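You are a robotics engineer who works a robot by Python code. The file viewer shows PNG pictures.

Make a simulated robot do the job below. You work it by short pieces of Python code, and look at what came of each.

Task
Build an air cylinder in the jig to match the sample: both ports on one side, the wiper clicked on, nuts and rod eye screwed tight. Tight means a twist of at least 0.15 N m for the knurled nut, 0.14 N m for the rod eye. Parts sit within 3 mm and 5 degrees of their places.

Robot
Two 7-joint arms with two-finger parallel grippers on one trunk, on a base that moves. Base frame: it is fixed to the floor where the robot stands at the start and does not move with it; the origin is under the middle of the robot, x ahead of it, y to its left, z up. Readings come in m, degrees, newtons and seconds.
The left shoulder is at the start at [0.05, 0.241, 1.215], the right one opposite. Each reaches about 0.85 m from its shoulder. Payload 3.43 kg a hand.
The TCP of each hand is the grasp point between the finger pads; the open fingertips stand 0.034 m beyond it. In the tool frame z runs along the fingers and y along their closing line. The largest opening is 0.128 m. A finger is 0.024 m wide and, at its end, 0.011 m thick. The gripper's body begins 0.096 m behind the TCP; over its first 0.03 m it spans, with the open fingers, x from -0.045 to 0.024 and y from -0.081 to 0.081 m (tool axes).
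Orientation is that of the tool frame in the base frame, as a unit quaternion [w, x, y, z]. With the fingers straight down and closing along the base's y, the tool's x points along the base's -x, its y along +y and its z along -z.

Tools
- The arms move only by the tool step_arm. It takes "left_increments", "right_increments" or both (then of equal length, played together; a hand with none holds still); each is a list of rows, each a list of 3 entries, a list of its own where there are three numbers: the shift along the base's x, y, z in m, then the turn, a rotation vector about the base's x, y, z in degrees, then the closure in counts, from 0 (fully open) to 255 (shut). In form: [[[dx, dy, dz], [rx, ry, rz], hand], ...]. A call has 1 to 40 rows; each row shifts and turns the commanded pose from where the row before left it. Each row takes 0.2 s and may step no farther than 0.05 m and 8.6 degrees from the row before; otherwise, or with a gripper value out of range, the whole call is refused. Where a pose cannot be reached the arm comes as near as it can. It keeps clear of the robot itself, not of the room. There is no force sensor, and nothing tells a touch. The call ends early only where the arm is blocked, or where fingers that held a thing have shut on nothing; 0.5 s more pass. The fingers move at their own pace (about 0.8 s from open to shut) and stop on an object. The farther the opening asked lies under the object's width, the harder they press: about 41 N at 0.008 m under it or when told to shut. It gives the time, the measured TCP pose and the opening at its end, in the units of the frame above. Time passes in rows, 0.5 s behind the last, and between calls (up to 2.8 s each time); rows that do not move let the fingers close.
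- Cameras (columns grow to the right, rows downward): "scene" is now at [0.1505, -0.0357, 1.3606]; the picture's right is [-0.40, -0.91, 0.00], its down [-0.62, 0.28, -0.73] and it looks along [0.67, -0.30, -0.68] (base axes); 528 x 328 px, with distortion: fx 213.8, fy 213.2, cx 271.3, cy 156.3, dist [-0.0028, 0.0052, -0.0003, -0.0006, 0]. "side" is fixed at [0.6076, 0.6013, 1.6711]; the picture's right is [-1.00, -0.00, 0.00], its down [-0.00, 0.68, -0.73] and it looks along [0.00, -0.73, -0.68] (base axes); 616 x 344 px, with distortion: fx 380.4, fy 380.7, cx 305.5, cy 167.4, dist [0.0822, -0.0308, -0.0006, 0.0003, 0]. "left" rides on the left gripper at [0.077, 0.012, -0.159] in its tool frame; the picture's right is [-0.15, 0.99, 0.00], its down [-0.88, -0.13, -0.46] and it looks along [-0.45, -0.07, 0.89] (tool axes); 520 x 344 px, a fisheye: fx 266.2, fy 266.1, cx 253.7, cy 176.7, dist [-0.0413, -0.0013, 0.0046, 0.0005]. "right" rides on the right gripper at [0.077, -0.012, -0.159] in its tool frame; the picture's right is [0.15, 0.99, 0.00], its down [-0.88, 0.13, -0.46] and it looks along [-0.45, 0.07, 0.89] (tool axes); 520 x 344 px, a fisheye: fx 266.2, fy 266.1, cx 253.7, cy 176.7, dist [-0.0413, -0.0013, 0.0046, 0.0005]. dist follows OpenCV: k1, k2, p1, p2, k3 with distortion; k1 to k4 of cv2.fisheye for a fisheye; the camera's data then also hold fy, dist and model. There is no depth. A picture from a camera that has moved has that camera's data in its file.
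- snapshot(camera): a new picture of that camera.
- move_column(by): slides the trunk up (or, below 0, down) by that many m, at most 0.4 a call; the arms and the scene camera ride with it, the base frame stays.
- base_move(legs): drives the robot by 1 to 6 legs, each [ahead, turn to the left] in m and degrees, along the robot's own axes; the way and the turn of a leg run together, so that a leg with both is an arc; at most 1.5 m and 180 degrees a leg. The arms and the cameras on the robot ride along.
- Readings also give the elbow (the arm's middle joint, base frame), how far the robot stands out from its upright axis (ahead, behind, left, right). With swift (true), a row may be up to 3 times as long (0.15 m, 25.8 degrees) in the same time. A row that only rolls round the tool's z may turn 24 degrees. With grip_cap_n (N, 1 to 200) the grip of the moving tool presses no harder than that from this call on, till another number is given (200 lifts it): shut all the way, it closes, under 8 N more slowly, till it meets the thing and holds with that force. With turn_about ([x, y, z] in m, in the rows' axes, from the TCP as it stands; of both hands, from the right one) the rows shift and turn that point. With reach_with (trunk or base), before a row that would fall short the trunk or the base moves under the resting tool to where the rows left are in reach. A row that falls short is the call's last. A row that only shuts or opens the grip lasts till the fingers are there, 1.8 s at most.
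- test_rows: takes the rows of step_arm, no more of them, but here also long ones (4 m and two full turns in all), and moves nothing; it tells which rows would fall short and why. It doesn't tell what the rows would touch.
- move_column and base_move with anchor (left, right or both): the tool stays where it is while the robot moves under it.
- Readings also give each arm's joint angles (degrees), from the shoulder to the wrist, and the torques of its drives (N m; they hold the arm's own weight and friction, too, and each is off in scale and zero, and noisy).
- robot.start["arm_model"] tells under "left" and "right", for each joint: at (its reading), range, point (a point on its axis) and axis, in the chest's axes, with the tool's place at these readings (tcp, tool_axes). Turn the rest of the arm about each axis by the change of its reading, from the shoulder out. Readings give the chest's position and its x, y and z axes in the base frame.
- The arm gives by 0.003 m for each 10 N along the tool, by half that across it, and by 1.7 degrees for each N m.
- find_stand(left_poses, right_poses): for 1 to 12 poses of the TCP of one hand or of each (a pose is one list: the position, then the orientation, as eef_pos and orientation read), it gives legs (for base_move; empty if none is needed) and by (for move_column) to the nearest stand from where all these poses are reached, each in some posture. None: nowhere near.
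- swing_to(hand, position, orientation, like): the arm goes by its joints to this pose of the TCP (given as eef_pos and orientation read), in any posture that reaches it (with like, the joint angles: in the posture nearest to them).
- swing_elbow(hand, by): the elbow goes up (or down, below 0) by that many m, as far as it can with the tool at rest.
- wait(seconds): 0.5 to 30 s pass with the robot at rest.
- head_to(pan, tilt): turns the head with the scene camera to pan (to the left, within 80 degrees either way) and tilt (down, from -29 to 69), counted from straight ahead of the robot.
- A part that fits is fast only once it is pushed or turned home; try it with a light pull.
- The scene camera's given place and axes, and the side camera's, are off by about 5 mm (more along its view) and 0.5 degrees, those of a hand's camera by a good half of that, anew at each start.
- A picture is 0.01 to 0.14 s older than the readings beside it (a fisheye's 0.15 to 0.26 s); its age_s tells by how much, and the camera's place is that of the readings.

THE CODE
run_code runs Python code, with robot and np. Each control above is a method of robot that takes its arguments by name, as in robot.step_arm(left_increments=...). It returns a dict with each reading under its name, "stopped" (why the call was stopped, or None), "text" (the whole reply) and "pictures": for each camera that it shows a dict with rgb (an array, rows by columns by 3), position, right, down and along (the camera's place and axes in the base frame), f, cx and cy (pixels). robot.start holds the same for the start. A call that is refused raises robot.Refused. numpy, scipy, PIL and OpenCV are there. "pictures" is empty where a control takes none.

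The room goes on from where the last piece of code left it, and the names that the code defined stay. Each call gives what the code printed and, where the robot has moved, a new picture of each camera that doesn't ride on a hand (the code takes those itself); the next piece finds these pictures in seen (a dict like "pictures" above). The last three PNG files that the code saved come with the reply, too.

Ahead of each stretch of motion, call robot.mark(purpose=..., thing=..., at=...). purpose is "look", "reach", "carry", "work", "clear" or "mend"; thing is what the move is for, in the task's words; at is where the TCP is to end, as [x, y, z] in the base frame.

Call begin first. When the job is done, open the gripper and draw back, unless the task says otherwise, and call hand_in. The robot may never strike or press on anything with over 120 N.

Request:
begin()

```text
The code runs in /workdir/runs/start0.
t: 0.0
left_eef_pos: [0.302, 0.0384, 1.1852]
left_orientation: [0.001, 0.0, 1.0, 0.001]
left_gripper_width: 0.1278
left_joint angles: [116.7, 20.4, -76.8, 109.8, -58.3, 101.1, -84.5]
left_joint torques: [16.32, 1.02, 3.8, -2.52, -0.1, -0.04, 0.03]
left_elbow: [0.3122, 0.3301, 1.3522]
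right_eef_pos: [0.2981, -0.2242, 1.1632]
right_orientation: [0.001, 0.0, 1.0, 0.0]
right_gripper_width: 0.1283
right_joint angles: [-11.9, 133.3, 41.6, 126.6, -42.6, 81.6, -126.1]
right_joint torques: [3.83, 3.9, 2.55, -3.22, -0.02, 0.05, -0.03]
right_elbow: [0.1105, -0.46, 1.429]
trunk travel left (down, up): [-0.386, 0.015]
robot x, y, heading: [0.0047, 0.0008, -0.1]
stands out: [0.377, 0.28, 0.39, 0.529]
chest position: [-0.0004, -0.0006, 1.2155]
chest axes: [[1.0, 0.0, 0.0], [0.0, 1.0, 0.0], [0.0, 0.0, 1.0]]
head pan, tilt: [-23.9, 43.1]
at 0 s; pictures: scene, side
```

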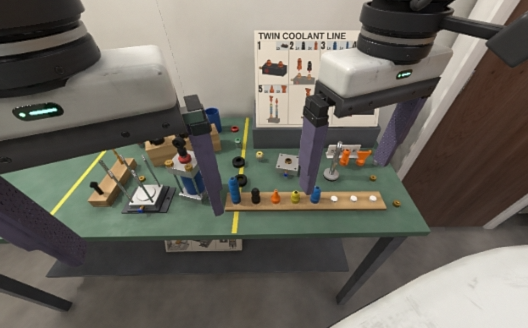

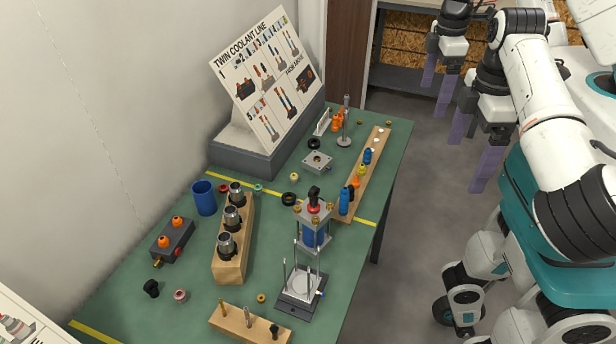

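```python
import numpy as np, cv2
from PIL import Image
print(robot.start.keys())
for k,v in robot.start.items():
    if k not in ('pictures',): print(k, v)
P=robot.start['pictures']
for k,p in P.items():
    print(k,{a:b for a,b in p.items() if a!='rgb'})
def up(p,name,box=None,s=3):
    im=p['rgb'] if isinstance(p,dict) else p
    if box: im=im[box[1]:box[3],box[0]:box[2]]
    Image.fromarray(im).resize((int(im.shape[1]*s),int(im.shape[0]*s)),Image.LANCZOS).save(name)
up(P['side'],'a.png',(60,80,420,344),4)
up(P['scene'],'b.png',(40,90,420,260),4)
```

```text
dict_keys(['stopped', 'text', 't', 'left_eef_pos', 'left_orientation', 'left_gripper_width', 'left_joint angles', 'left_joint torques', 'left_elbow', 'right_eef_pos', 'right_orientation', 'right_gripper_width', 'right_joint angles', 'right_joint torques', 'right_elbow', 'trunk travel left (down, up)', 'robot x, y, heading', 'stands out', 'chest position', 'chest axes', 'head pan, tilt', 'pictures', 'arm_model'])
stopped None
text t: 0.0
left_eef_pos: [0.302, 0.0384, 1.1852]
left_orientation: [0.001, 0.0, 1.0, 0.001]
left_gripper_width: 0.1278
left_joint angles: [116.7, 20.4, -76.8, 109.8, -58.3, 101.1, -84.5]
left_joint torques: [16.32, 1.02, 3.8, -2.52, -0.1, -0.04, 0.03]
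left_elbow: [0.3122, 0.3301, 1.3522]
right_eef_pos: [0.2981, -0.2242, 1.1632]
right_orientation: [0.001, 0.0, 1.0, 0.0]
right_gripper_width: 0.1283
right_joint angles: [-11.9, 133.3, 41.6, 126.6, -42.6, 81.6, -126.1]
right_joint torques: [3.83, 3.9, 2.55, -3.22, -0.02, 0.05, -0.03]
right_elbow: [0.1105, -0.46, 1.429]
trunk travel left (down, up): [-0.386, 0.015]
robot x, y, heading: [0.0047, 0.0008, -0.1]
stands out: [0.377, 0.28, 0.39, 0.529]
chest position: [-0.0004, -0.0006, 1.2155]
chest axes: [[1.0, 0.0, 0.0], [0.0, 1.0, 0.0], [0.0, 0.0, 1.0]]
head pan, tilt: [-23.9, 43.1]
t 0.0
left_eef_pos [0.302, 0.0384, 1.1852]
left_orientation [0.001, 0.0, 1.0, 0.001]
left_gripper_width 0.1278
left_joint angles [116.7, 20.4, -76.8, 109.8, -58.3, 101.1, -84.5]
left_joint torques [16.32, 1.02, 3.8, -2.52, -0.1, -0.04, 0.03]
left_elbow [0.3122, 0.3301, 1.3522]
right_eef_pos [0.2981, -0.2242, 1.1632]
right_orientation [0.001, 0.0, 1.0, 0.0]
right_gripper_width 0.1283
right_joint angles [-11.9, 133.3, 41.6, 126.6, -42.6, 81.6, -126.1]
right_joint torques [3.83, 3.9, 2.55, -3.22, -0.02, 0.05, -0.03]
right_elbow [0.1105, -0.46, 1.429]
trunk travel left (down, up) [-0.386, 0.015]
robot x, y, heading [0.0047, 0.0008, -0.1]
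stands out [0.377, 0.28, 0.39, 0.529]
chest position [-0.0004, -0.0006, 1.2155]
chest axes [[1.0, 0.0, 0.0], [0.0, 1.0, 0.0], [0.0, 0.0, 1.0]]
head pan, tilt [-23.9, 43.1]
arm_model {'left': {'at': [116.7, 20.43, -76.77, 109.78, -58.27, 101.14, -84.49], 'range': [[-66.0, 170.0], [-23.0, 147.0], [-147.0, 147.0], [2.0, 144.0], [-164.0, 164.0], [-115.0, 115.0], [-172.0, 172.0]], 'point': [[0.05, 0.1767, 0.0], [0.05, 0.2411, 0.0], [0.1279, 0.2736, 0.0392], [0.3135, 0.3311, 0.1377], [0.3216, 0.2378, 0.1666], [0.3023, 0.0386, 0.2061], [0.3024, 0.0385, 0.1511]], 'axis': [[0.0, -1.0, 0.0], [-0.4493, 0.0, 0.8934], [-0.8372, -0.3491, -0.421], [0.5087, -0.2145, -0.8338], [0.0944, 0.9765, -0.1936], [0.9954, -0.096, 0.0012], [-0.0012, 0.0005, 1.0]], 'slides': [False, False, False, False, False, False, False], 'tcp': [0.3026, 0.0384, -0.0299], 'tool_axes': [[-1.0, 0.0, -0.0012], [0.0, 1.0, -0.0005], [0.0012, -0.0005, -1.0]]}, 'right': {'at': [-11.91, 133.28, 41.56, 126.59, -42.64, 81.63, -126.06], 'range': [[-66.0, 170.0], [-23.0, 147.0], [-147.0, 147.0], [2.0, 144.0], [-164.0, 164.0], [-115.0, 115.0], [-172.0, 172.0]], 'point': [[0.05, -0.1768, 0.0], [0.05, -0.2412, 0.0], [0.0632, -0.3089, 0.0624], [0.1105, -0.4577, 0.2143], [0.1787, -0.3873, 0.215], [0.2977, -0.2243, 0.1855], [0.2978, -0.2242, 0.1305]], 'axis': [[0.0, -1.0, 0.0], [-0.9785, 0.0, 0.2063], [0.1415, -0.728, 0.6708], [-0.5367, 0.513, 0.6699], [0.5836, 0.7991, -0.1445], [-0.8076, 0.5897, -0.0006], [0.0012, 0.0006, -1.0]], 'slides': [False, False, False, False, False, False, False], 'tcp': [0.298, -0.2241, -0.0505], 'tool_axes': [[-1.0, 0.0013, -0.0012], [0.0013, 1.0, 0.0006], [0.0012, 0.0006, -1.0]]}}
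scene {'position': array([ 0.1505, -0.0357,  1.3606]), 'right': array([-0.4046, -0.9145,  0.    ]), 'down': array([-0.6248,  0.2764, -0.7303]), 'along': array([ 0.6678, -0.2954, -0.6832]), 'f': 213.8, 'cx': 271.3, 'cy': 156.3, 'fy': 213.2, 'dist': array([-0.0028,  0.0052, -0.0003, -0.0006,  0.    ]), 'model': 'radial', 'age_s': 0.053}
right {'position': array([ 0.2207, -0.2366,  1.3225]), 'right': array([-1.449e-01,  9.894e-01, -5.000e-04]), 'down': array([0.8797, 0.129 , 0.4577]), 'along': array([ 0.453 ,  0.0659, -0.8891]), 'f': 266.2, 'cx': 253.7, 'cy': 176.7, 'fy': 266.1, 'dist': array([-0.0413, -0.0013,  0.0046,  0.0005]), 'model': 'fisheye', 'age_s': 0.204}
left {'position': array([0.2256, 0.0506, 1.3438]), 'right': array([1.469e-01, 9.891e-01, 1.000e-04]), 'down': array([ 0.8799, -0.1307,  0.4567]), 'along': array([ 0.4517, -0.0671, -0.8896]), 'f': 266.2, 'cx': 253.7, 'cy': 176.7, 'fy': 266.1, 'dist': array([-0.0413, -0.0013,  0.0046,  0.0005]), 'model': 'fisheye', 'age_s': 0.178}
side {'position': array([0.6076, 0.6013, 1.6711]), 'right': array([-1.    , -0.0042,  0.    ]), 'down': array([-0.0028,  0.6812, -0.7321]), 'along': array([ 0.003 , -0.7321, -0.6812]), 'f': 380.4, 'cx': 305.5, 'cy': 167.4, 'fy': 380.7, 'dist': array([ 0.0822, -0.0308, -0.0006,  0.0003,  0.    ]), 'model': 'radial', 'age_s': 0.061}
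at 0 s; pictures: a.png, b.png
```

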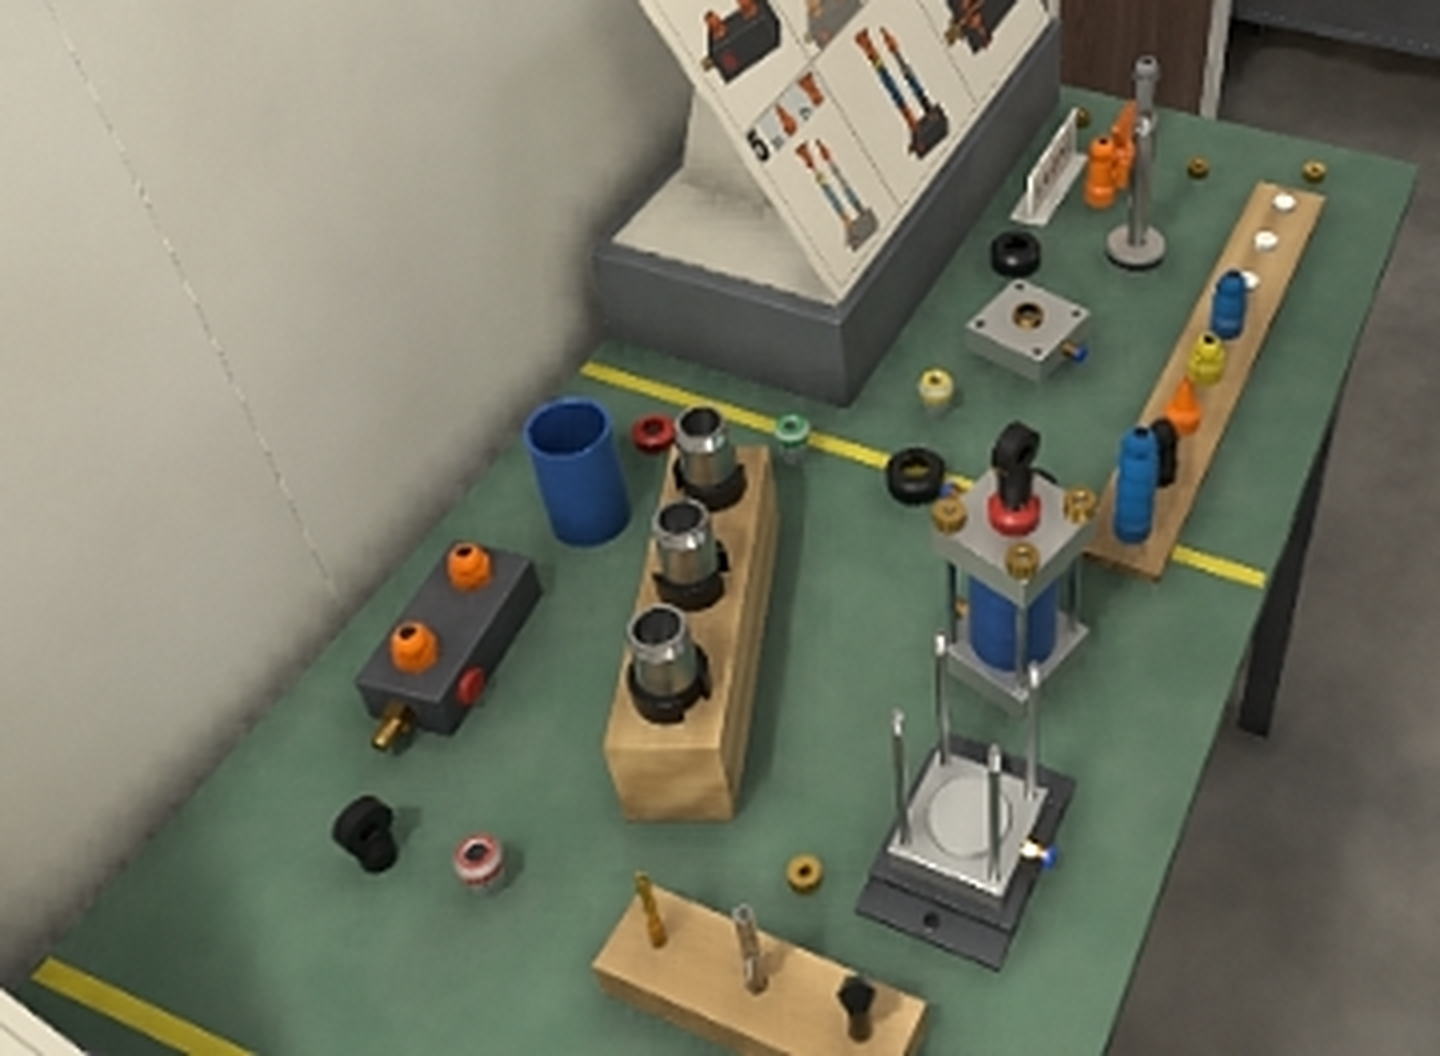

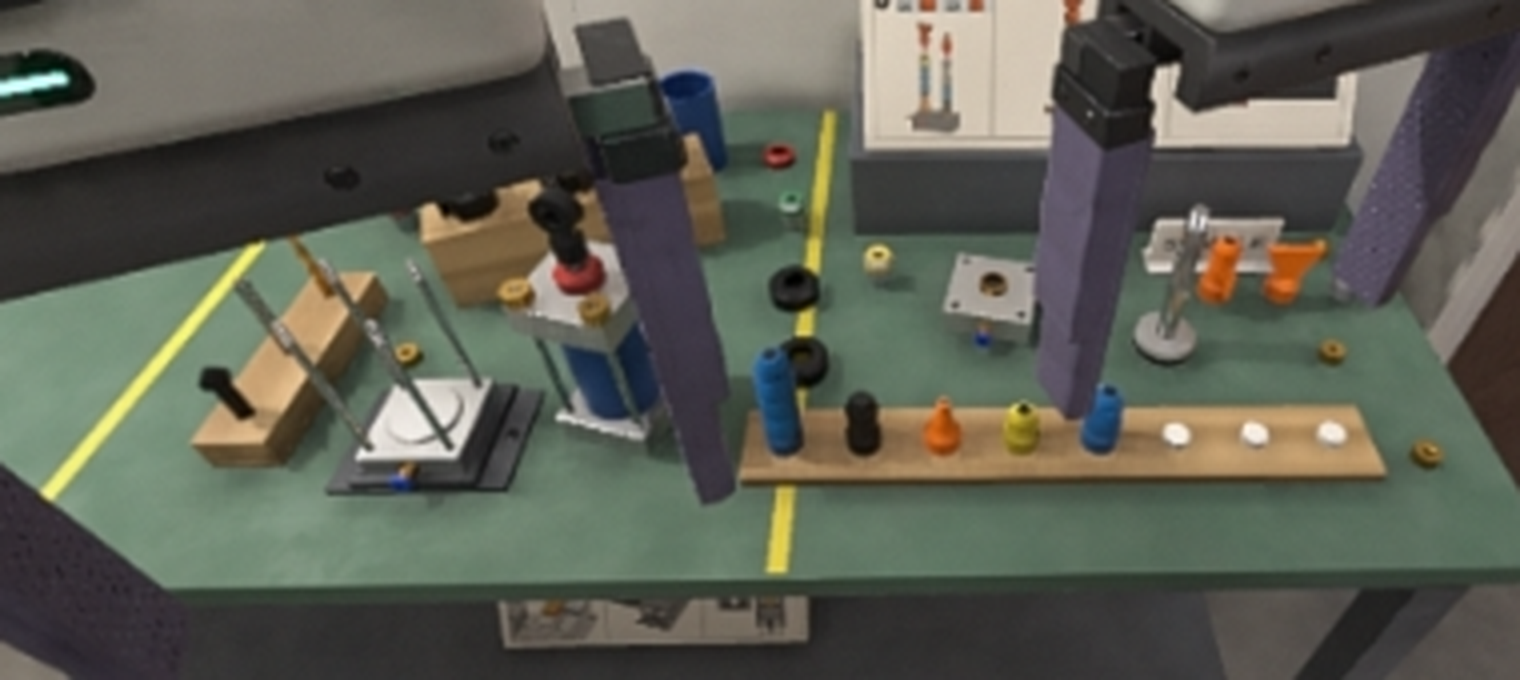

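```python
up(P['left'],'a.png',None,3)
up(P['right'],'b.png',None,3)
up(P['side'],'c.png',None,2.5)
```

```text
at 0 s; pictures: a.png, b.png, c.png
```

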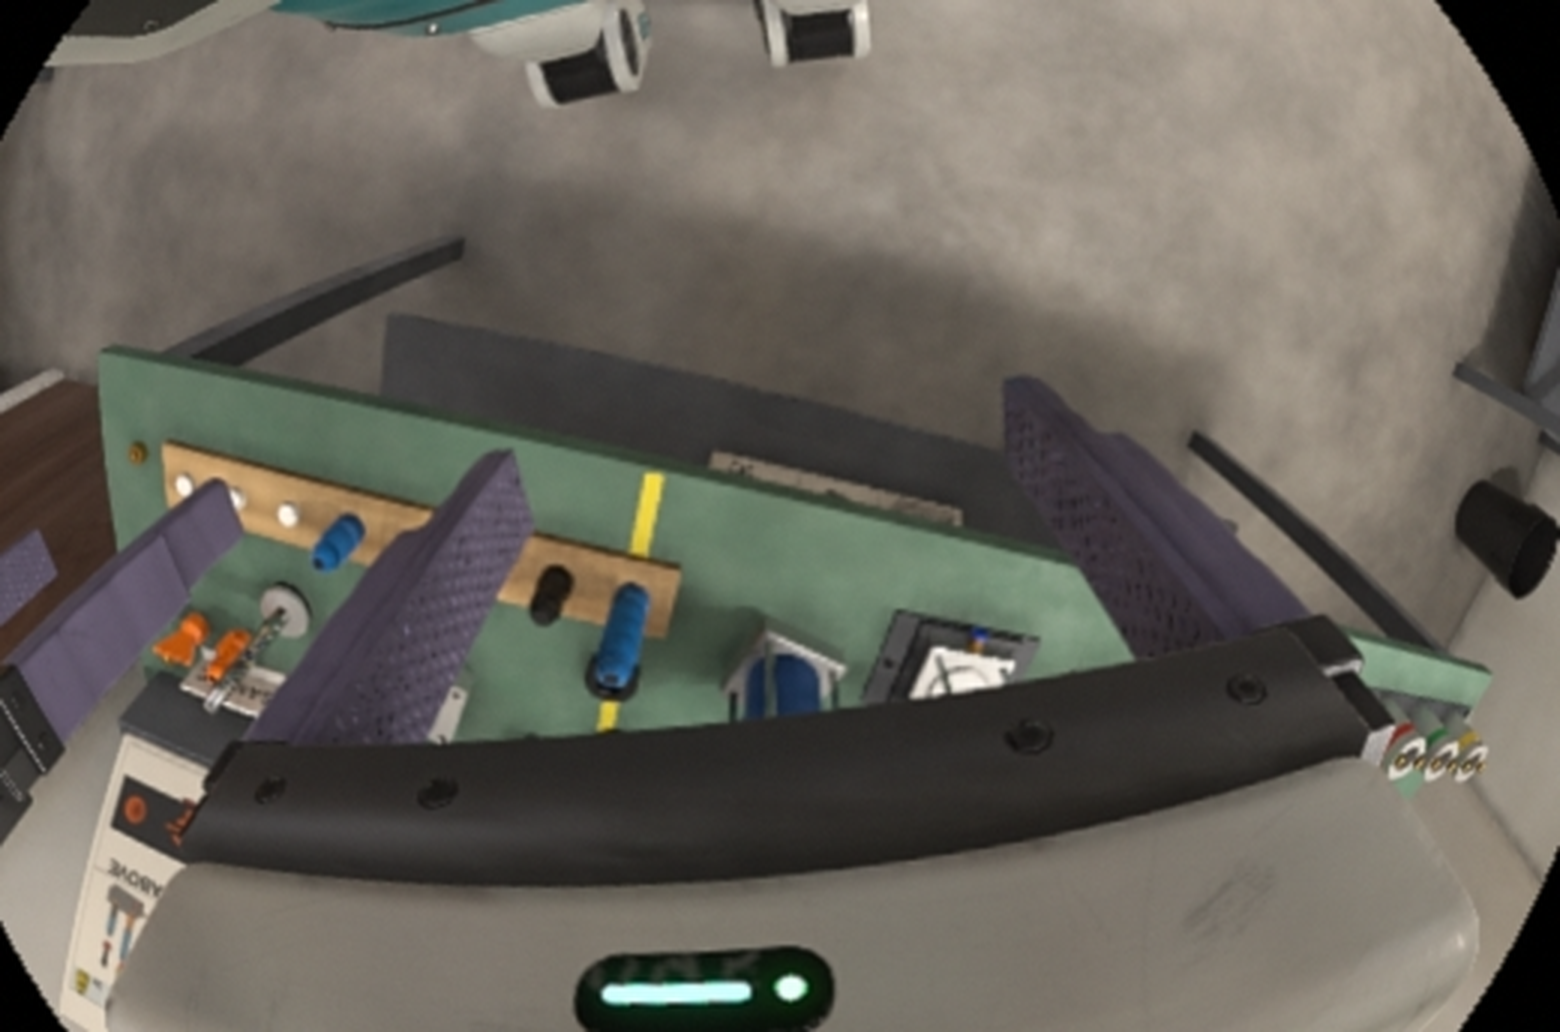

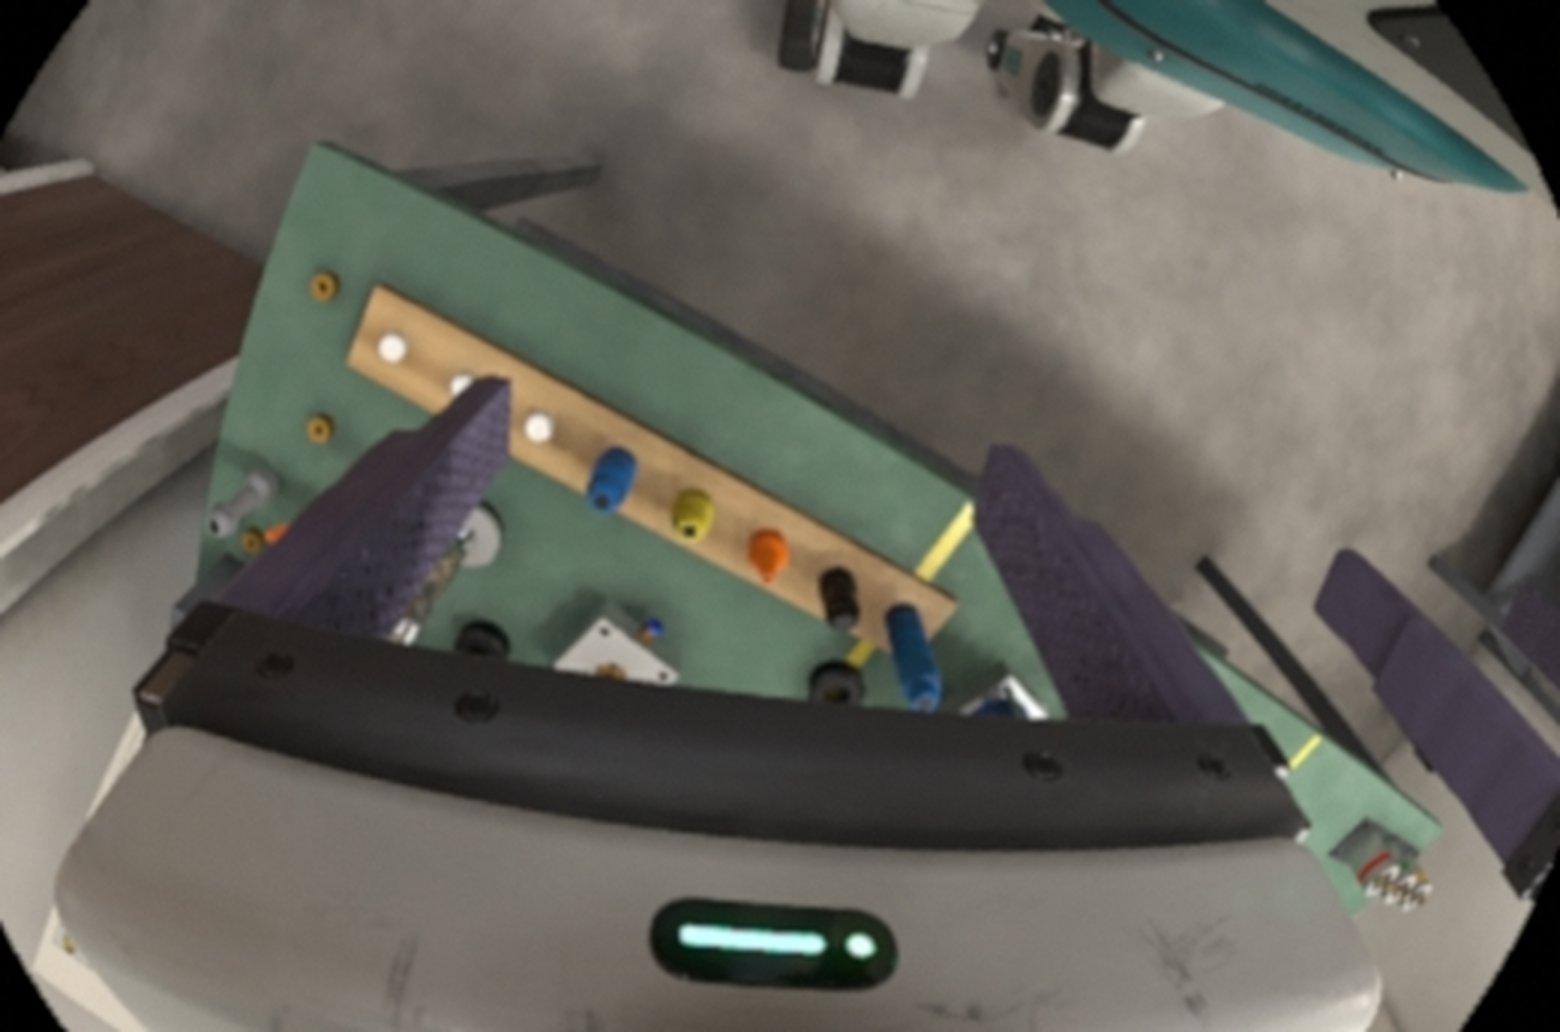

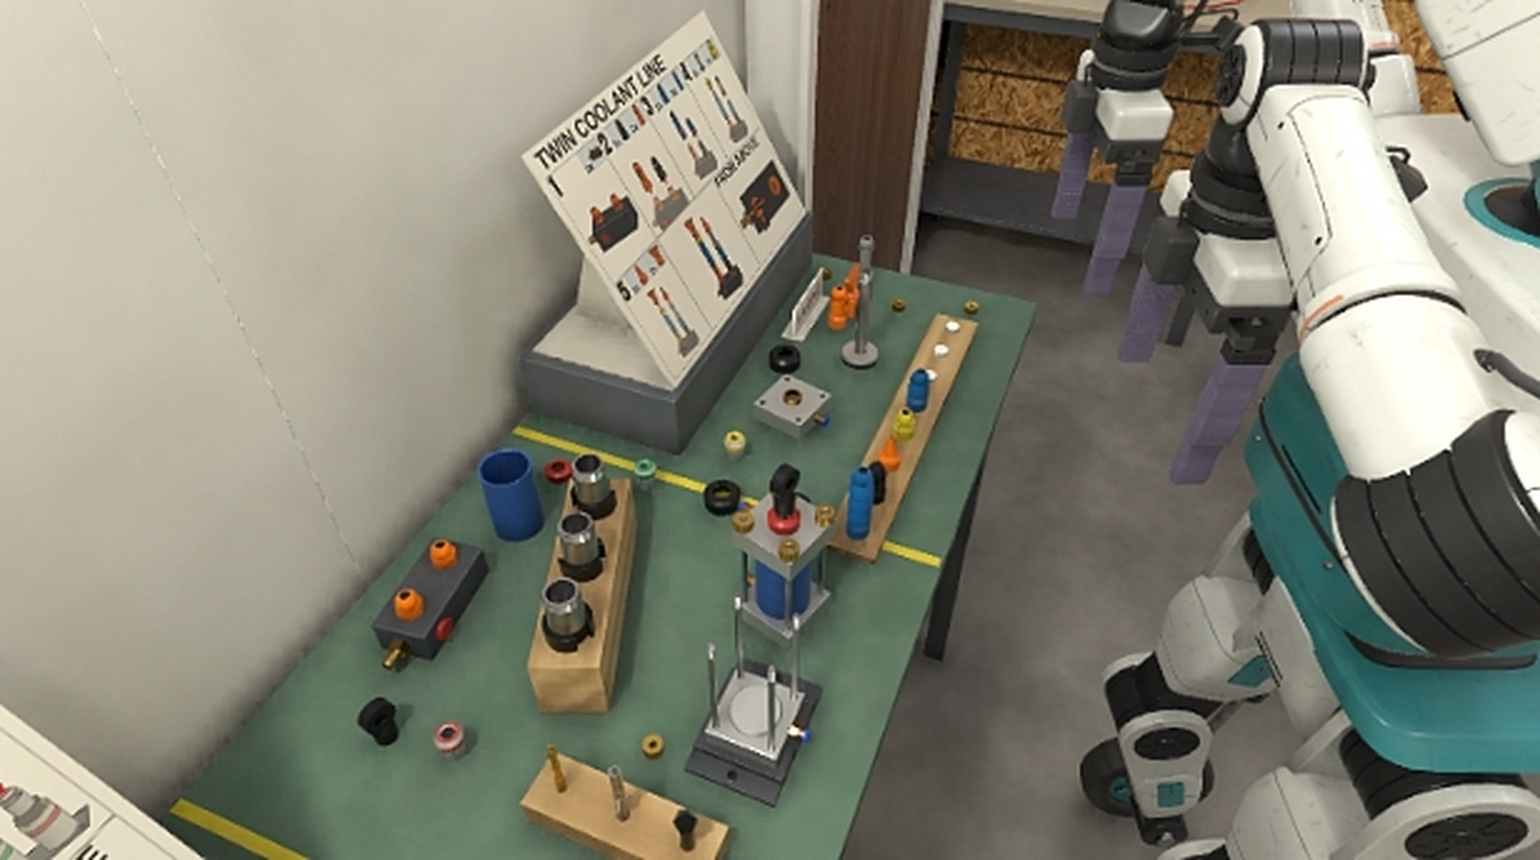

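```python
from scipy.spatial.transform import Rotation as Rot
def Kof(p): return np.array([[p['f'],0,p['cx']],[0,p.get('fy',p['f']),p['cy']],[0,0,1.]])
def Rof(p): return np.stack([p['right'],p['down'],p['along']],1)
def ray(p,uv):
    uv=np.array(uv,float).reshape(-1,1,2)
    if p['model']=='fisheye': n=cv2.fisheye.undistortPoints(uv,Kof(p),np.array(p['dist'],float))
    else: n=cv2.undistortPoints(uv,Kof(p),np.array(p['dist'],float))
    n=n.reshape(-1,2); d=np.c_[n,np.ones(len(n))]@Rof(p).T
    d/=np.linalg.norm(d,axis=1)[:,None]
    return d
def proj(p,X):
    X=np.array(X,float).reshape(-1,3)
    c=np.linalg.solve(Rof(p),(X-p['position']).T).T
    if p['model']=='fisheye':
        r=np.hypot(c[:,0],c[:,1]); th=np.arctan2(r,c[:,2]); k=p['dist']
        td=th*(1+k[0]*th**2+k[1]*th**4+k[2]*th**6+k[3]*th**8)
        s=td/np.maximum(r,1e-12)
        return np.c_[p['cx']+p['f']*c[:,0]*s,p['cy']+p['fy']*c[:,1]*s]
    uv,_=cv2.projectPoints(c.reshape(-1,1,3),np.zeros(3),np.zeros(3),Kof(p),np.array(p['dist'],float))
    return uv.reshape(-1,2)
def onz(p,uv,z):
    d=ray(p,uv); t=(z-p['position'][2])/d[:,2]
    o=p['position']+d*t[:,None]
    return o[0] if len(o)==1 else o
def tri(*obs):
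    A=np.zeros((3,3));b=np.zeros(3);ds=[]
    for p,uv in obs:
        d=ray(p,uv)[0];M=np.eye(3)-np.outer(d,d);A+=M;b+=M@p['position'];ds.append((M,p['position']))
    X=np.linalg.solve(A,b)
    return X,[round(float(np.linalg.norm(M@(X-o)))*1000,1) for M,o in ds]
np.set_printoptions(precision=4,suppress=True,linewidth=160)
S=P['side'];C=P['scene'];L=P['left'];R=P['right']
def sa(x,y): return (S,(60+(x+.5)/4-.5,80+(y+.5)/4-.5))
def cb(x,y): return (C,(40+(x+.5)/4-.5,90+(y+.5)/4-.5))
def rr(x,y): return (R,((x+.5)/3-.5,(y+.5)/3-.5))
def ll(x,y): return (L,((x+.5)/3-.5,(y+.5)/3-.5))
print('nut1',tri(sa(804,871),cb(406,351)))
print('nut2',tri(sa(1314,169),cb(1428,451),rr(322,286),ll(136,453)))
print('nut3',tri(sa(1198,165),cb(1332,349),rr(318,429)))
print('nut4',tri(sa(1082,116),rr(252,540)))
print('corner',tri(sa(1417,165),rr(315,145),ll(100,350)))
print('tape front',tri(sa(1264,579),cb(776,571),rr(970,507),ll(653,474)))
print('tape back',tri(sa(584,368),cb(830,111)))
print('wiper',tri(sa(655,430),cb(778,152)))
print('cap',tri(sa(1027,315),cb(993,284)))
print('piston top',tri(sa(1144,123),cb(1200,211)))
print('piston base',tri(sa(1136,243),cb(1165,335)))
print('barrel top',tri(sa(568,427),cb(686,83)))
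for a,b in [((897,714),(325,262)),((940,638),(412,262)),((1034,668),(371,325)),((995,752),(243,285))]:
    print('rod',tri(sa(*a),cb(*b)))
print('sample nuts',tri(sa(1023,556),cb(514,290)),tri(sa(1079,500),cb(594,307)))
print('sample eye',tri(sa(1016,448),cb(556,210)))
```

```text
nut1 (array([0.7144, 0.1585, 0.8569]), [3.9, 3.9])
nut2 (array([ 0.3208, -0.5014,  0.8633]), [2.9, 8.7, 7.0, 3.0])
nut3 (array([ 0.4223, -0.5093,  0.8633]), [2.2, 8.6, 6.9])
nut4 (array([ 0.5208, -0.594 ,  0.8605]), [0.9, 0.9])
corner (array([ 0.2233, -0.5248,  0.8503]), [2.9, 3.5, 4.7])
tape front (array([ 0.4244, -0.0574,  0.8475]), [5.4, 6.3, 7.2, 3.6])
tape back (array([ 0.9229, -0.2622,  0.8478]), [0.4, 0.4])
wiper (array([ 0.8536, -0.184 ,  0.8601]), [0.2, 0.2])
cap (array([ 0.5768, -0.2828,  0.8851]), [1.4, 1.4])
piston top (array([ 0.4868, -0.3877,  0.9924]), [0.7, 0.7])
piston base (array([ 0.4841, -0.3853,  0.8733]), [2.3, 2.3])
barrel top (array([ 0.8892, -0.114 ,  0.9359]), [0.7, 0.7])
rod (array([0.6558, 0.1498, 0.9986]), [3.0, 3.0])
rod (array([0.635 , 0.1011, 0.9976]), [3.3, 3.3])
rod (array([0.5846, 0.122 , 0.9993]), [2.9, 2.9])
rod (array([0.6098, 0.1809, 1.0233]), [10.1, 10.1])
sample nuts (array([0.5881, 0.0446, 0.9955]), [1.3, 1.3]) (array([0.5543, 0.0023, 0.9952]), [1.1, 1.1])
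sample eye (array([0.592 , 0.006 , 1.0431]), [0.8, 0.8])
at 0 s; pictures: none, as the robot has not moved
```

```python
print('dark corner',tri(ll(388,315),(C,(346,271)),rr(520,218)))
print('sheet',tri(ll(713,452),cb(808,641)),tri(ll(962,510),cb(504,647)))
print('on floor',onz(*ll(388,315),0),onz(C,(346,271),0),onz(*rr(520,218),0))
print('sheet on floor',onz(*ll(713,452),0),onz(*cb(808,641),0),onz(*ll(962,510),0),onz(*cb(504,647),0))
print('leg',onz(*ll(462,250),0),onz(C,(340,300),0),onz(*ll(1193,437),0),onz(C,(68,306),0))
print('eye',onz(*sa(378,858),0.855))
up(S,'a.png',(400,130,616,344),5)
up(C,'b.png',None,3)
up(S,'c.png',(265,175,345,330),8)
```

```text
dark corner (array([ 0.3507, -0.5655,  0.177 ]), [8.6, 18.0, 9.8])
sheet (array([ 0.6388, -0.0849,  0.2634]), [3.6, 3.6]) (array([0.8037, 0.2807, 0.2332]), [6.1, 6.1])
on floor [ 0.3634 -0.6672  0.    ] [ 0.3902 -0.6254  0.    ] [ 0.3672 -0.6274  0.    ]
sheet on floor [ 0.7357 -0.115   0.    ] [ 0.7597 -0.0996  0.    ] [0.9192 0.3338 0.    ] [0.9448 0.3414 0.    ]
leg [ 0.2823 -0.4899  0.    ] [ 0.2847 -0.5023  0.    ] [0.8249 0.836  0.    ] [0.8504 0.8318 0.    ]
eye [0.9558 0.1512 0.855 ]
at 0 s; pictures: a.png, b.png, c.png
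```

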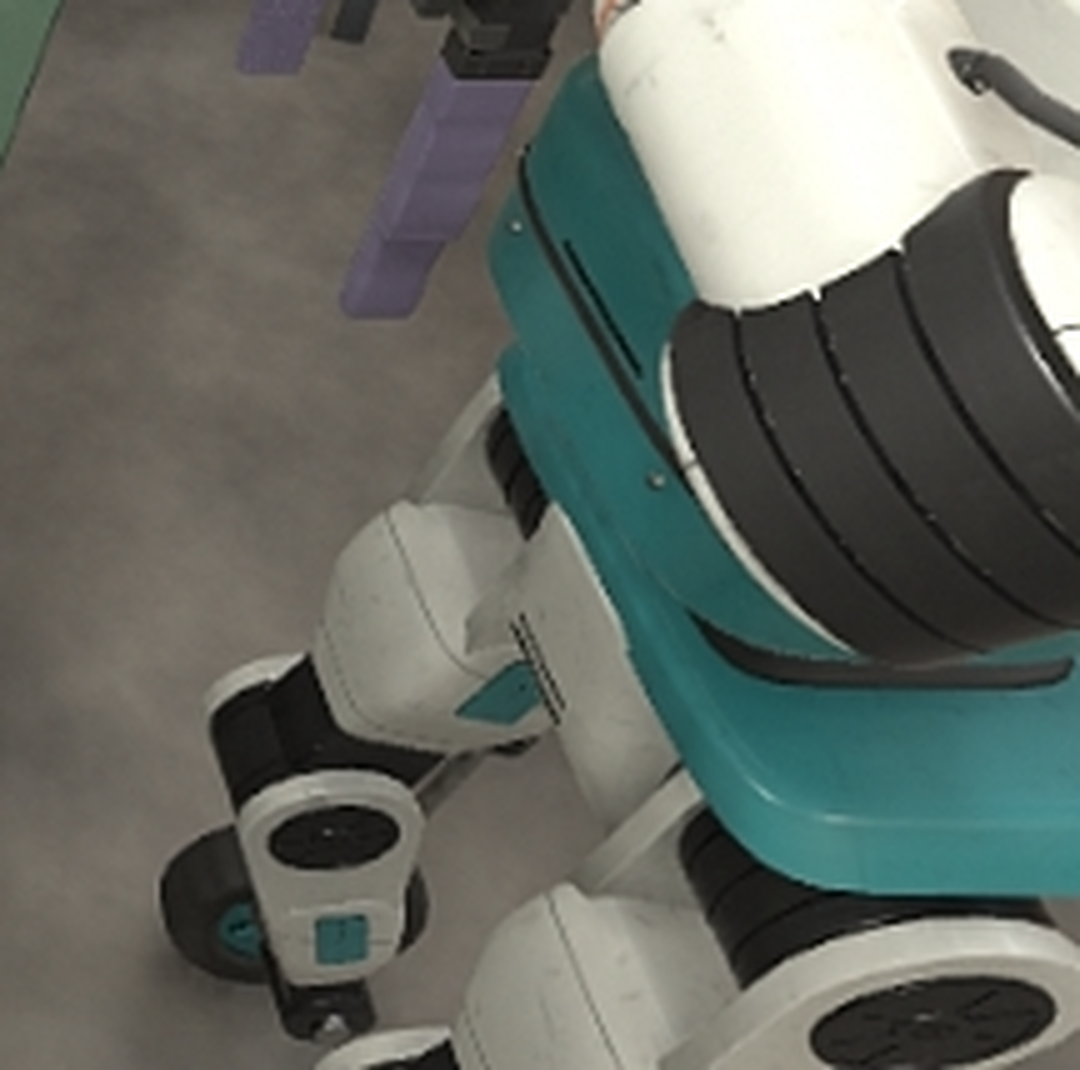

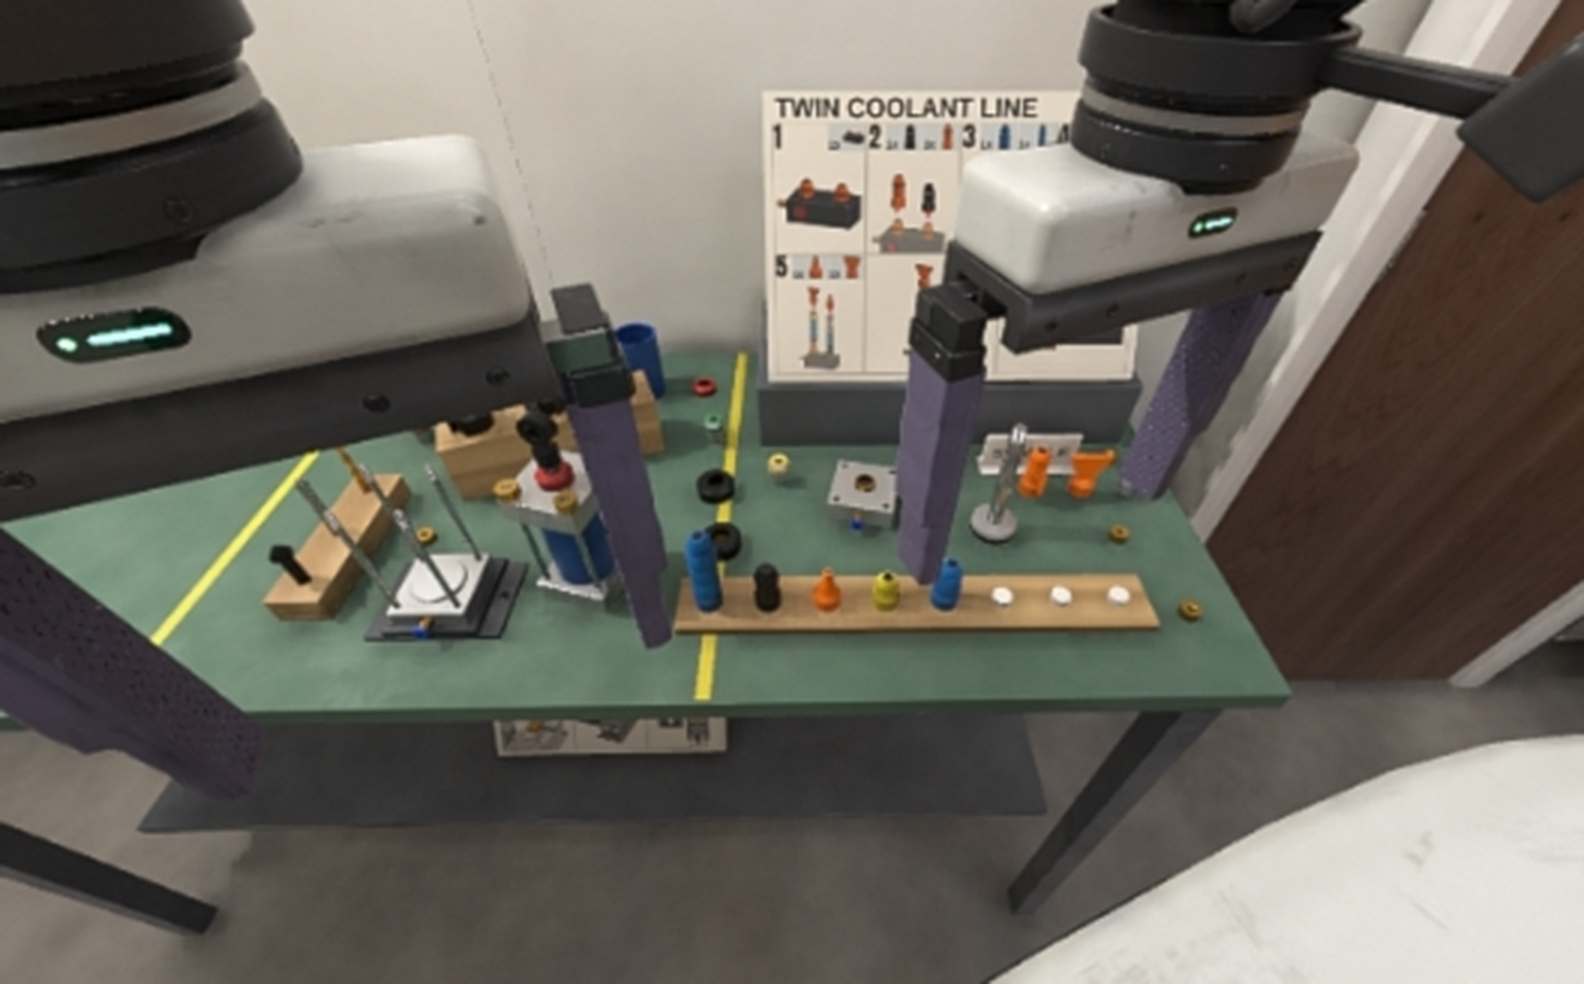

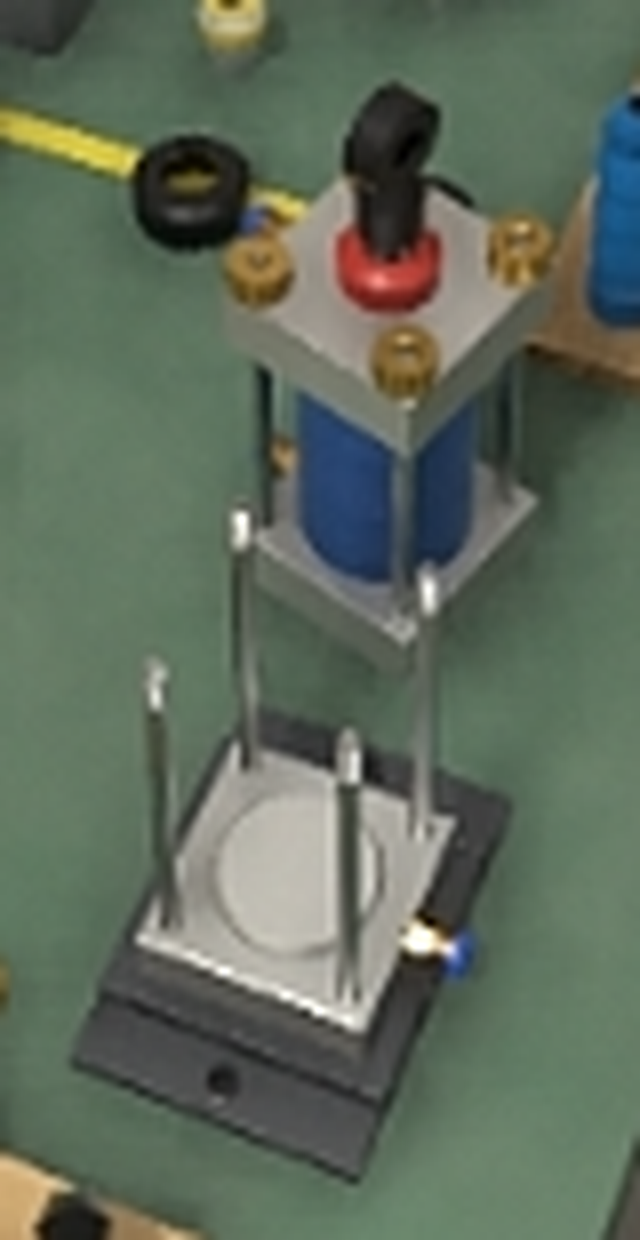

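```python
def s5(x,y): return (S,(400+(x+.5)/5-.5,130+(y+.5)/5-.5))
print('screws',tri(s5(516,226),rr(1158,55),ll(433,29)),tri(s5(657,481),rr(1398,174)))
print('knee',tri(s5(245,740),rr(870,85),ll(580,95)))
def ony(p,uv,y):
    d=ray(p,uv)[0]; return p['position']+d*(y-p['position'][1])/d[1]
print('pelvis front',ony(*s5(540,670),0),ony(*s5(600,840),0.05),'teal low',ony(*s5(620,630),0),'thigh',ony(*s5(320,640),-0.15),ony(*s5(400,505),-0.15))
AM=robot.start['arm_model']
def fk(hand,q,all_=False):
    m=AM[hand];Rm=np.eye(3);t=np.zeros(3);pts=[]
    for i in range(7):
        a=np.array(m['axis'][i]);a/=np.linalg.norm(a);p=np.array(m['point'][i])
        pts.append(Rm@p+t)
        Ri=Rot.from_rotvec(a*np.radians(q[i]-m['at'][i])).as_matrix()
        t=Rm@(p-Ri@p)+t;Rm=Rm@Ri
    T=Rm@np.array(m['tcp'])+t;A=Rm@np.array(m['tool_axes']).T
    return (T,A,np.array(pts)) if all_ else (T,A)
for h in('left','right'):
    q=np.array(AM[h]['at']);
    for e in (2,10,20,30,45,144):
        q[3]=e;T,A,pts=fk(h,q,True);print(h,e,np.linalg.norm(pts[5]-pts[1]),np.linalg.norm(T-pts[5]))
TH=np.radians(-23.3);Un=np.array([np.cos(TH),np.sin(TH),0]);Vn=np.array([-np.sin(TH),np.cos(TH),0])
def Rdown(yaw,tilt=0): # yaw about z from the start orientation; tilt>0 leans the fingers ahead
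    return Rot.from_euler('z',yaw,degrees=True)*Rot.from_euler('y',-tilt,degrees=True)*Rot.from_quat([0,1,0,0])
def q_of(r): x=r.as_quat();return [x[3],x[0],x[1],x[2]]
def r_of(q): return Rot.from_quat([q[1],q[2],q[3],q[0]])
def pose(p,yaw,tilt=0): return [float(v) for v in list(p)+q_of(Rdown(yaw,tilt))]
Lp=[pose((0.889,-0.114,0.93),-23),pose((0.889,-0.114,1.08),-23),pose((0.62,0.136,0.96),-23),pose((0.62,0.136,1.12),-23),pose((0.714,0.158,0.886),-23),pose((0.955,0.151,0.9),-23)]
Rp=[pose((0.485,-0.386,0.99),-23),pose((0.577,-0.283,0.89),-23),pose((0.52,-0.594,0.886),-23),pose((0.32,-0.5,0.886),-23),pose((0.62,0.136,1.0),-23),pose((0.62,0.136,1.18),-23),pose((0.854,-0.184,0.886),-23)]
print(robot.find_stand(left_poses=Lp,right_poses=Rp))
print(robot.find_stand(left_poses=Lp))
print(robot.find_stand(right_poses=Rp))
```

```text
screws (array([ 0.1339, -0.0808,  1.0104]), [5.5, 4.4, 2.8]) (array([0.1324, 0.0729, 1.0095]), [5.1, 5.1])
knee (array([ 0.1168, -0.1335,  0.4629]), [8.8, 7.8, 1.5])
pelvis front [0.0589 0.     0.7553] [0.0157 0.05   0.6669] teal low [0.0312 0.     0.794 ] thigh [ 0.0766 -0.15    0.5579] [ 0.068 -0.15   0.705]
left 2 0.6105297588394433 0.2360002754235681
left 10 0.6110886816541814 0.23600027542356816
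left 20 0.6076028939695555 0.23600027542356808
left 30 0.5994941602684436 0.2360002754235681
left 45 0.5788076672014129 0.2360002754235681
left 144 0.2266972592733785 0.23600027542356808
right 2 0.6104507971042459 0.23600027542356805
right 10 0.6110114489703543 0.23600027542356816
right 20 0.6075283416920383 0.2360002754235681
right 30 0.5994228457389411 0.2360002754235681
right 45 0.5787421982762527 0.23600027542356816
right 144 0.22669084328784556 0.23600027542356808
{'stopped': None, 'text': 'legs: None\nby: None', 'legs': None, 'by': None, 'pictures': {}}
{'stopped': None, 'text': 'legs: [[0.0, 18.4], [0.2372, 0.0], [0.0, -108.4]]\nby: -0.2', 'legs': [[0.0, 18.4], [0.2372, 0.0], [0.0, -108.4]], 'by': -0.2, 'pictures': {}}
{'stopped': None, 'text': 'legs: [[0.0, 18.4], [0.2372, 0.0], [0.0, -3.4]]\nby: 0.0', 'legs': [[0.0, 18.4], [0.2372, 0.0], [0.0, -3.4]], 'by': 0.0, 'pictures': {}}
at 0 s; pictures: scene, side
```

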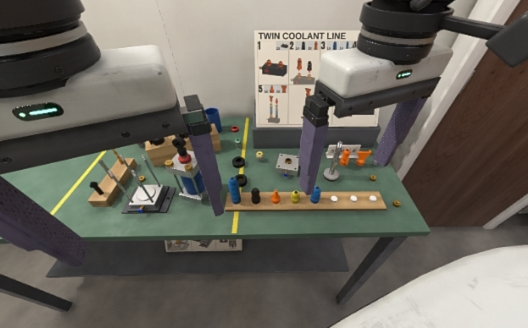

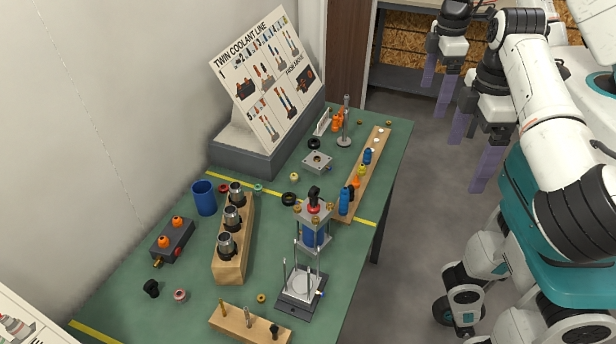

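```python
from scipy.optimize import least_squares
def ik(hand,pos,Rt,q0,free_roll=True):
    rg=np.array(AM[hand]['range'],float);mid=rg.mean(1);half=(rg[:,1]-rg[:,0])/2
    def f(q):
        T,A=fk(hand,q)
        e=(A[:,2]-Rt[:,2]) if free_roll else Rot.from_matrix(A@Rt.T).as_rotvec()
        return np.r_[(T-pos)*1000,e*300,0.5*((q-mid)/half)**5]
    s=least_squares(f,np.clip(q0,rg[:,0]+.1,rg[:,1]-.1),bounds=(rg[:,0],rg[:,1]),max_nfev=60)
    return s.x,np.linalg.norm(s.fun[:6])
T_={'right':dict(barrel=(0.889,-0.114,0.93),wiper=(0.854,-0.184,0.886),piston=(0.485,-0.386,0.99),cap=(0.577,-0.283,0.89),nut4=(0.52,-0.594,0.886),nut2=(0.32,-0.5,0.886),jigfar=(0.605,0.172,1.02),jighi=(0.62,0.136,1.16),jiglo=(0.62,0.136,0.96),nut1=(0.714,0.158,0.886)),
'left':dict(barrel=(0.889,-0.114,0.93),eye=(0.955,0.151,0.9),nut1=(0.714,0.158,0.886),jignear=(0.585,0.122,1.02),jighi=(0.62,0.136,1.1))}
for (u,v,hr) in [(0.235,0.26,13),(0.24,0.28,10)]:
    c=u*Un+v*Vn+np.array([0,0,1.2155]);Rb=Rot.from_euler('z',-23.3+hr,degrees=True).as_matrix()
    print('stand',u,v,hr,c)
    for h in T_:
        for n,p in T_[h].items():
            pl=Rb.T@(np.array(p)-c)
            q,e=ik(h,pl,Rdown(0).as_matrix(),np.array(AM[h]['at']))
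            print(h,n,pl.round(3),q.round(0),round(e,1),fk(h,q,True)[2][3].round(2))
# what the controller itself allows near the chest (same places relative to the robot, from the present stand)
def rel(h,p): return (np.array(p)-np.array(robot.start[h+'_eef_pos'])).tolist()
r=robot.test_rows(left_increments=[[[0,0.3,0],[0,0,0],0]]+[[[0,0,0],[0,0,0],0]]*4,right_increments=[[[0,0,0],[0,0,0],0],[rel('right',(0.297,0.045,1.16)),[0,0,0],0],[[-0.02,0.035,-0.14],[0,0,0],0],[[0,0,0],[0,0,-120],0],[[0,0,0],[0,0,-120],0]])
print(r['text'])
```

```text
stand 0.235 0.26 13 [0.3187 0.1458 1.2155]
right barrel [ 0.608 -0.154 -0.286] [ -66.  147.   49.   88.  -68.   55. -172.] 96.6 [ 0.3 -0.4  0.1]
right wiper [ 0.586 -0.229 -0.33 ] [-66. 147.  38.  86. -63.  50.  31.] 68.2 [ 0.3  -0.4   0.09]
right piston [ 0.259 -0.494 -0.226] [ 40. 118. -54. 123. -77.  71. -46.] 0.0 [-0.02 -0.52  0.11]
right cap [ 0.331 -0.376 -0.326] [-36. 115.   6. 124. -90.  52.  -5.] 0.0 [ 0.14 -0.52  0.1 ]
right nut4 [ 0.33  -0.692 -0.33 ] [ 24.  87. -39.  64. -86.  75. -23.] 0.0 [ 0.08 -0.55 -0.02]
right nut2 [ 0.117 -0.635 -0.33 ] [ 31. 124. -89. 103. -60.  38. -66.] 0.0 [-0.03 -0.51  0.14]
right jigfar [ 0.277  0.077 -0.196] [-66. 147.  79. 133. -74.  63.  31.] 139.8 [ 0.3  -0.39  0.11]
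right jighi [ 0.298  0.044 -0.056] [-55. 147.  90. 122. -55.  78.  55.] 108.7 [ 0.27 -0.39  0.16]
right jiglo [ 0.298  0.044 -0.256] [-66. 147.  68. 133. -81.  57.  31.] 125.6 [ 0.3  -0.39  0.1 ]
right nut1 [ 0.387  0.083 -0.33 ] [-66. 147.  57. 124. -85.  46.  30.] 186.0 [ 0.3 -0.4  0.1]
left barrel [ 0.608 -0.154 -0.286] [  85.  -23.  -90.   23.  -94.   79. -135.] 63.0 [ 0.33  0.1  -0.03]
left eye [ 0.625  0.119 -0.316] [ 84.   5. -95.  35. -89.  81. -22.] 0.0 [ 0.36  0.25 -0.04]
left nut1 [ 0.387  0.083 -0.33 ] [  85.   28. -102.  110.  -99.   78.  -13.] 0.0 [ 0.33  0.37 -0.03]
left jignear [ 0.266  0.024 -0.196] [111.  16. -99. 127. -75.  76. -50.] 0.0 [0.33 0.31 0.11]
left jighi [ 0.298  0.044 -0.115] [122.  23. -96. 120. -61.  81. -42.] 0.0 [0.3  0.34 0.16]
stand 0.24 0.28 10 [0.3312 0.1622 1.2155]
right barrel [ 0.606 -0.14  -0.285] [-66. 147.  50.  89. -68.  55.  31.] 102.3 [ 0.3 -0.4  0.1]
right wiper [ 0.588 -0.217 -0.329] [-66. 147.  39.  87. -64.  49.  31.] 74.5 [ 0.3  -0.4   0.09]
right piston [ 0.276 -0.498 -0.226] [ 35. 116. -49. 119. -77.  70. -44.] 0.0 [-0.01 -0.53  0.11]
right cap [ 0.342 -0.377 -0.325] [-38. 117.   7. 121. -88.  51.  10.] 0.0 [ 0.15 -0.52  0.1 ]
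right nut4 [ 0.358 -0.693 -0.329] [ 34.  80. -39.  57. -94.  81.  11.] 0.0 [ 0.1  -0.54 -0.05]
right nut2 [ 0.141 -0.647 -0.329] [ 32. 121. -85.  99. -61.  42. -43.] 0.0 [-0.02 -0.52  0.12]
right jigfar [ 0.264  0.072 -0.195] [-66. 147.  80. 134. -74.  63.  31.] 136.9 [ 0.3  -0.39  0.11]
right jighi [ 0.287  0.041 -0.056] [-53. 147.  90. 124. -54.  77.  53.] 105.7 [ 0.27 -0.39  0.16]
right jiglo [ 0.287  0.041 -0.256] [-66. 147.  68. 134. -82.  58.  31.] 123.2 [ 0.3  -0.39  0.1 ]
right nut1 [ 0.374  0.084 -0.329] [-66. 147.  57. 126. -86.  46.  32.] 185.3 [ 0.3 -0.4  0.1]
left barrel [ 0.606 -0.14  -0.285] [ 85. -23. -90.  22. -94.  80.  84.] 55.4 [ 0.33  0.1  -0.03]
left eye [ 0.61   0.133 -0.315] [ 85.  12. -97.  47. -88.  81. -30.] 0.0 [ 0.36  0.29 -0.03]
left nut1 [ 0.374  0.084 -0.329] [  85.   29. -102.  113. -100.   78.  -40.] 0.0 [ 0.33  0.37 -0.03]
left jignear [ 0.256  0.019 -0.195] [112.  15. -99. 128. -74.  75. -50.] 0.0 [0.33 0.3  0.11]
left jighi [ 0.287  0.041 -0.115] [124.  22. -96. 122. -59.  80. -44.] 0.0 [0.3  0.34 0.16]
right hand would fall short: row 2, 3, 4, 5 (row 2: joint 2 at its end (1 is at the shoulder); short by 0.142 m and 0.0 degrees; no clear posture reaches the last pose from here; it does with the base -0.1 m ahead and 0.0 to the left; it does with the tool turned by [7.0, -13.0, 0.0] degrees about the base axes; with reach_with the robot looks for a place from which the rows are in reach)
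at 0 s; pictures: scene, side
```

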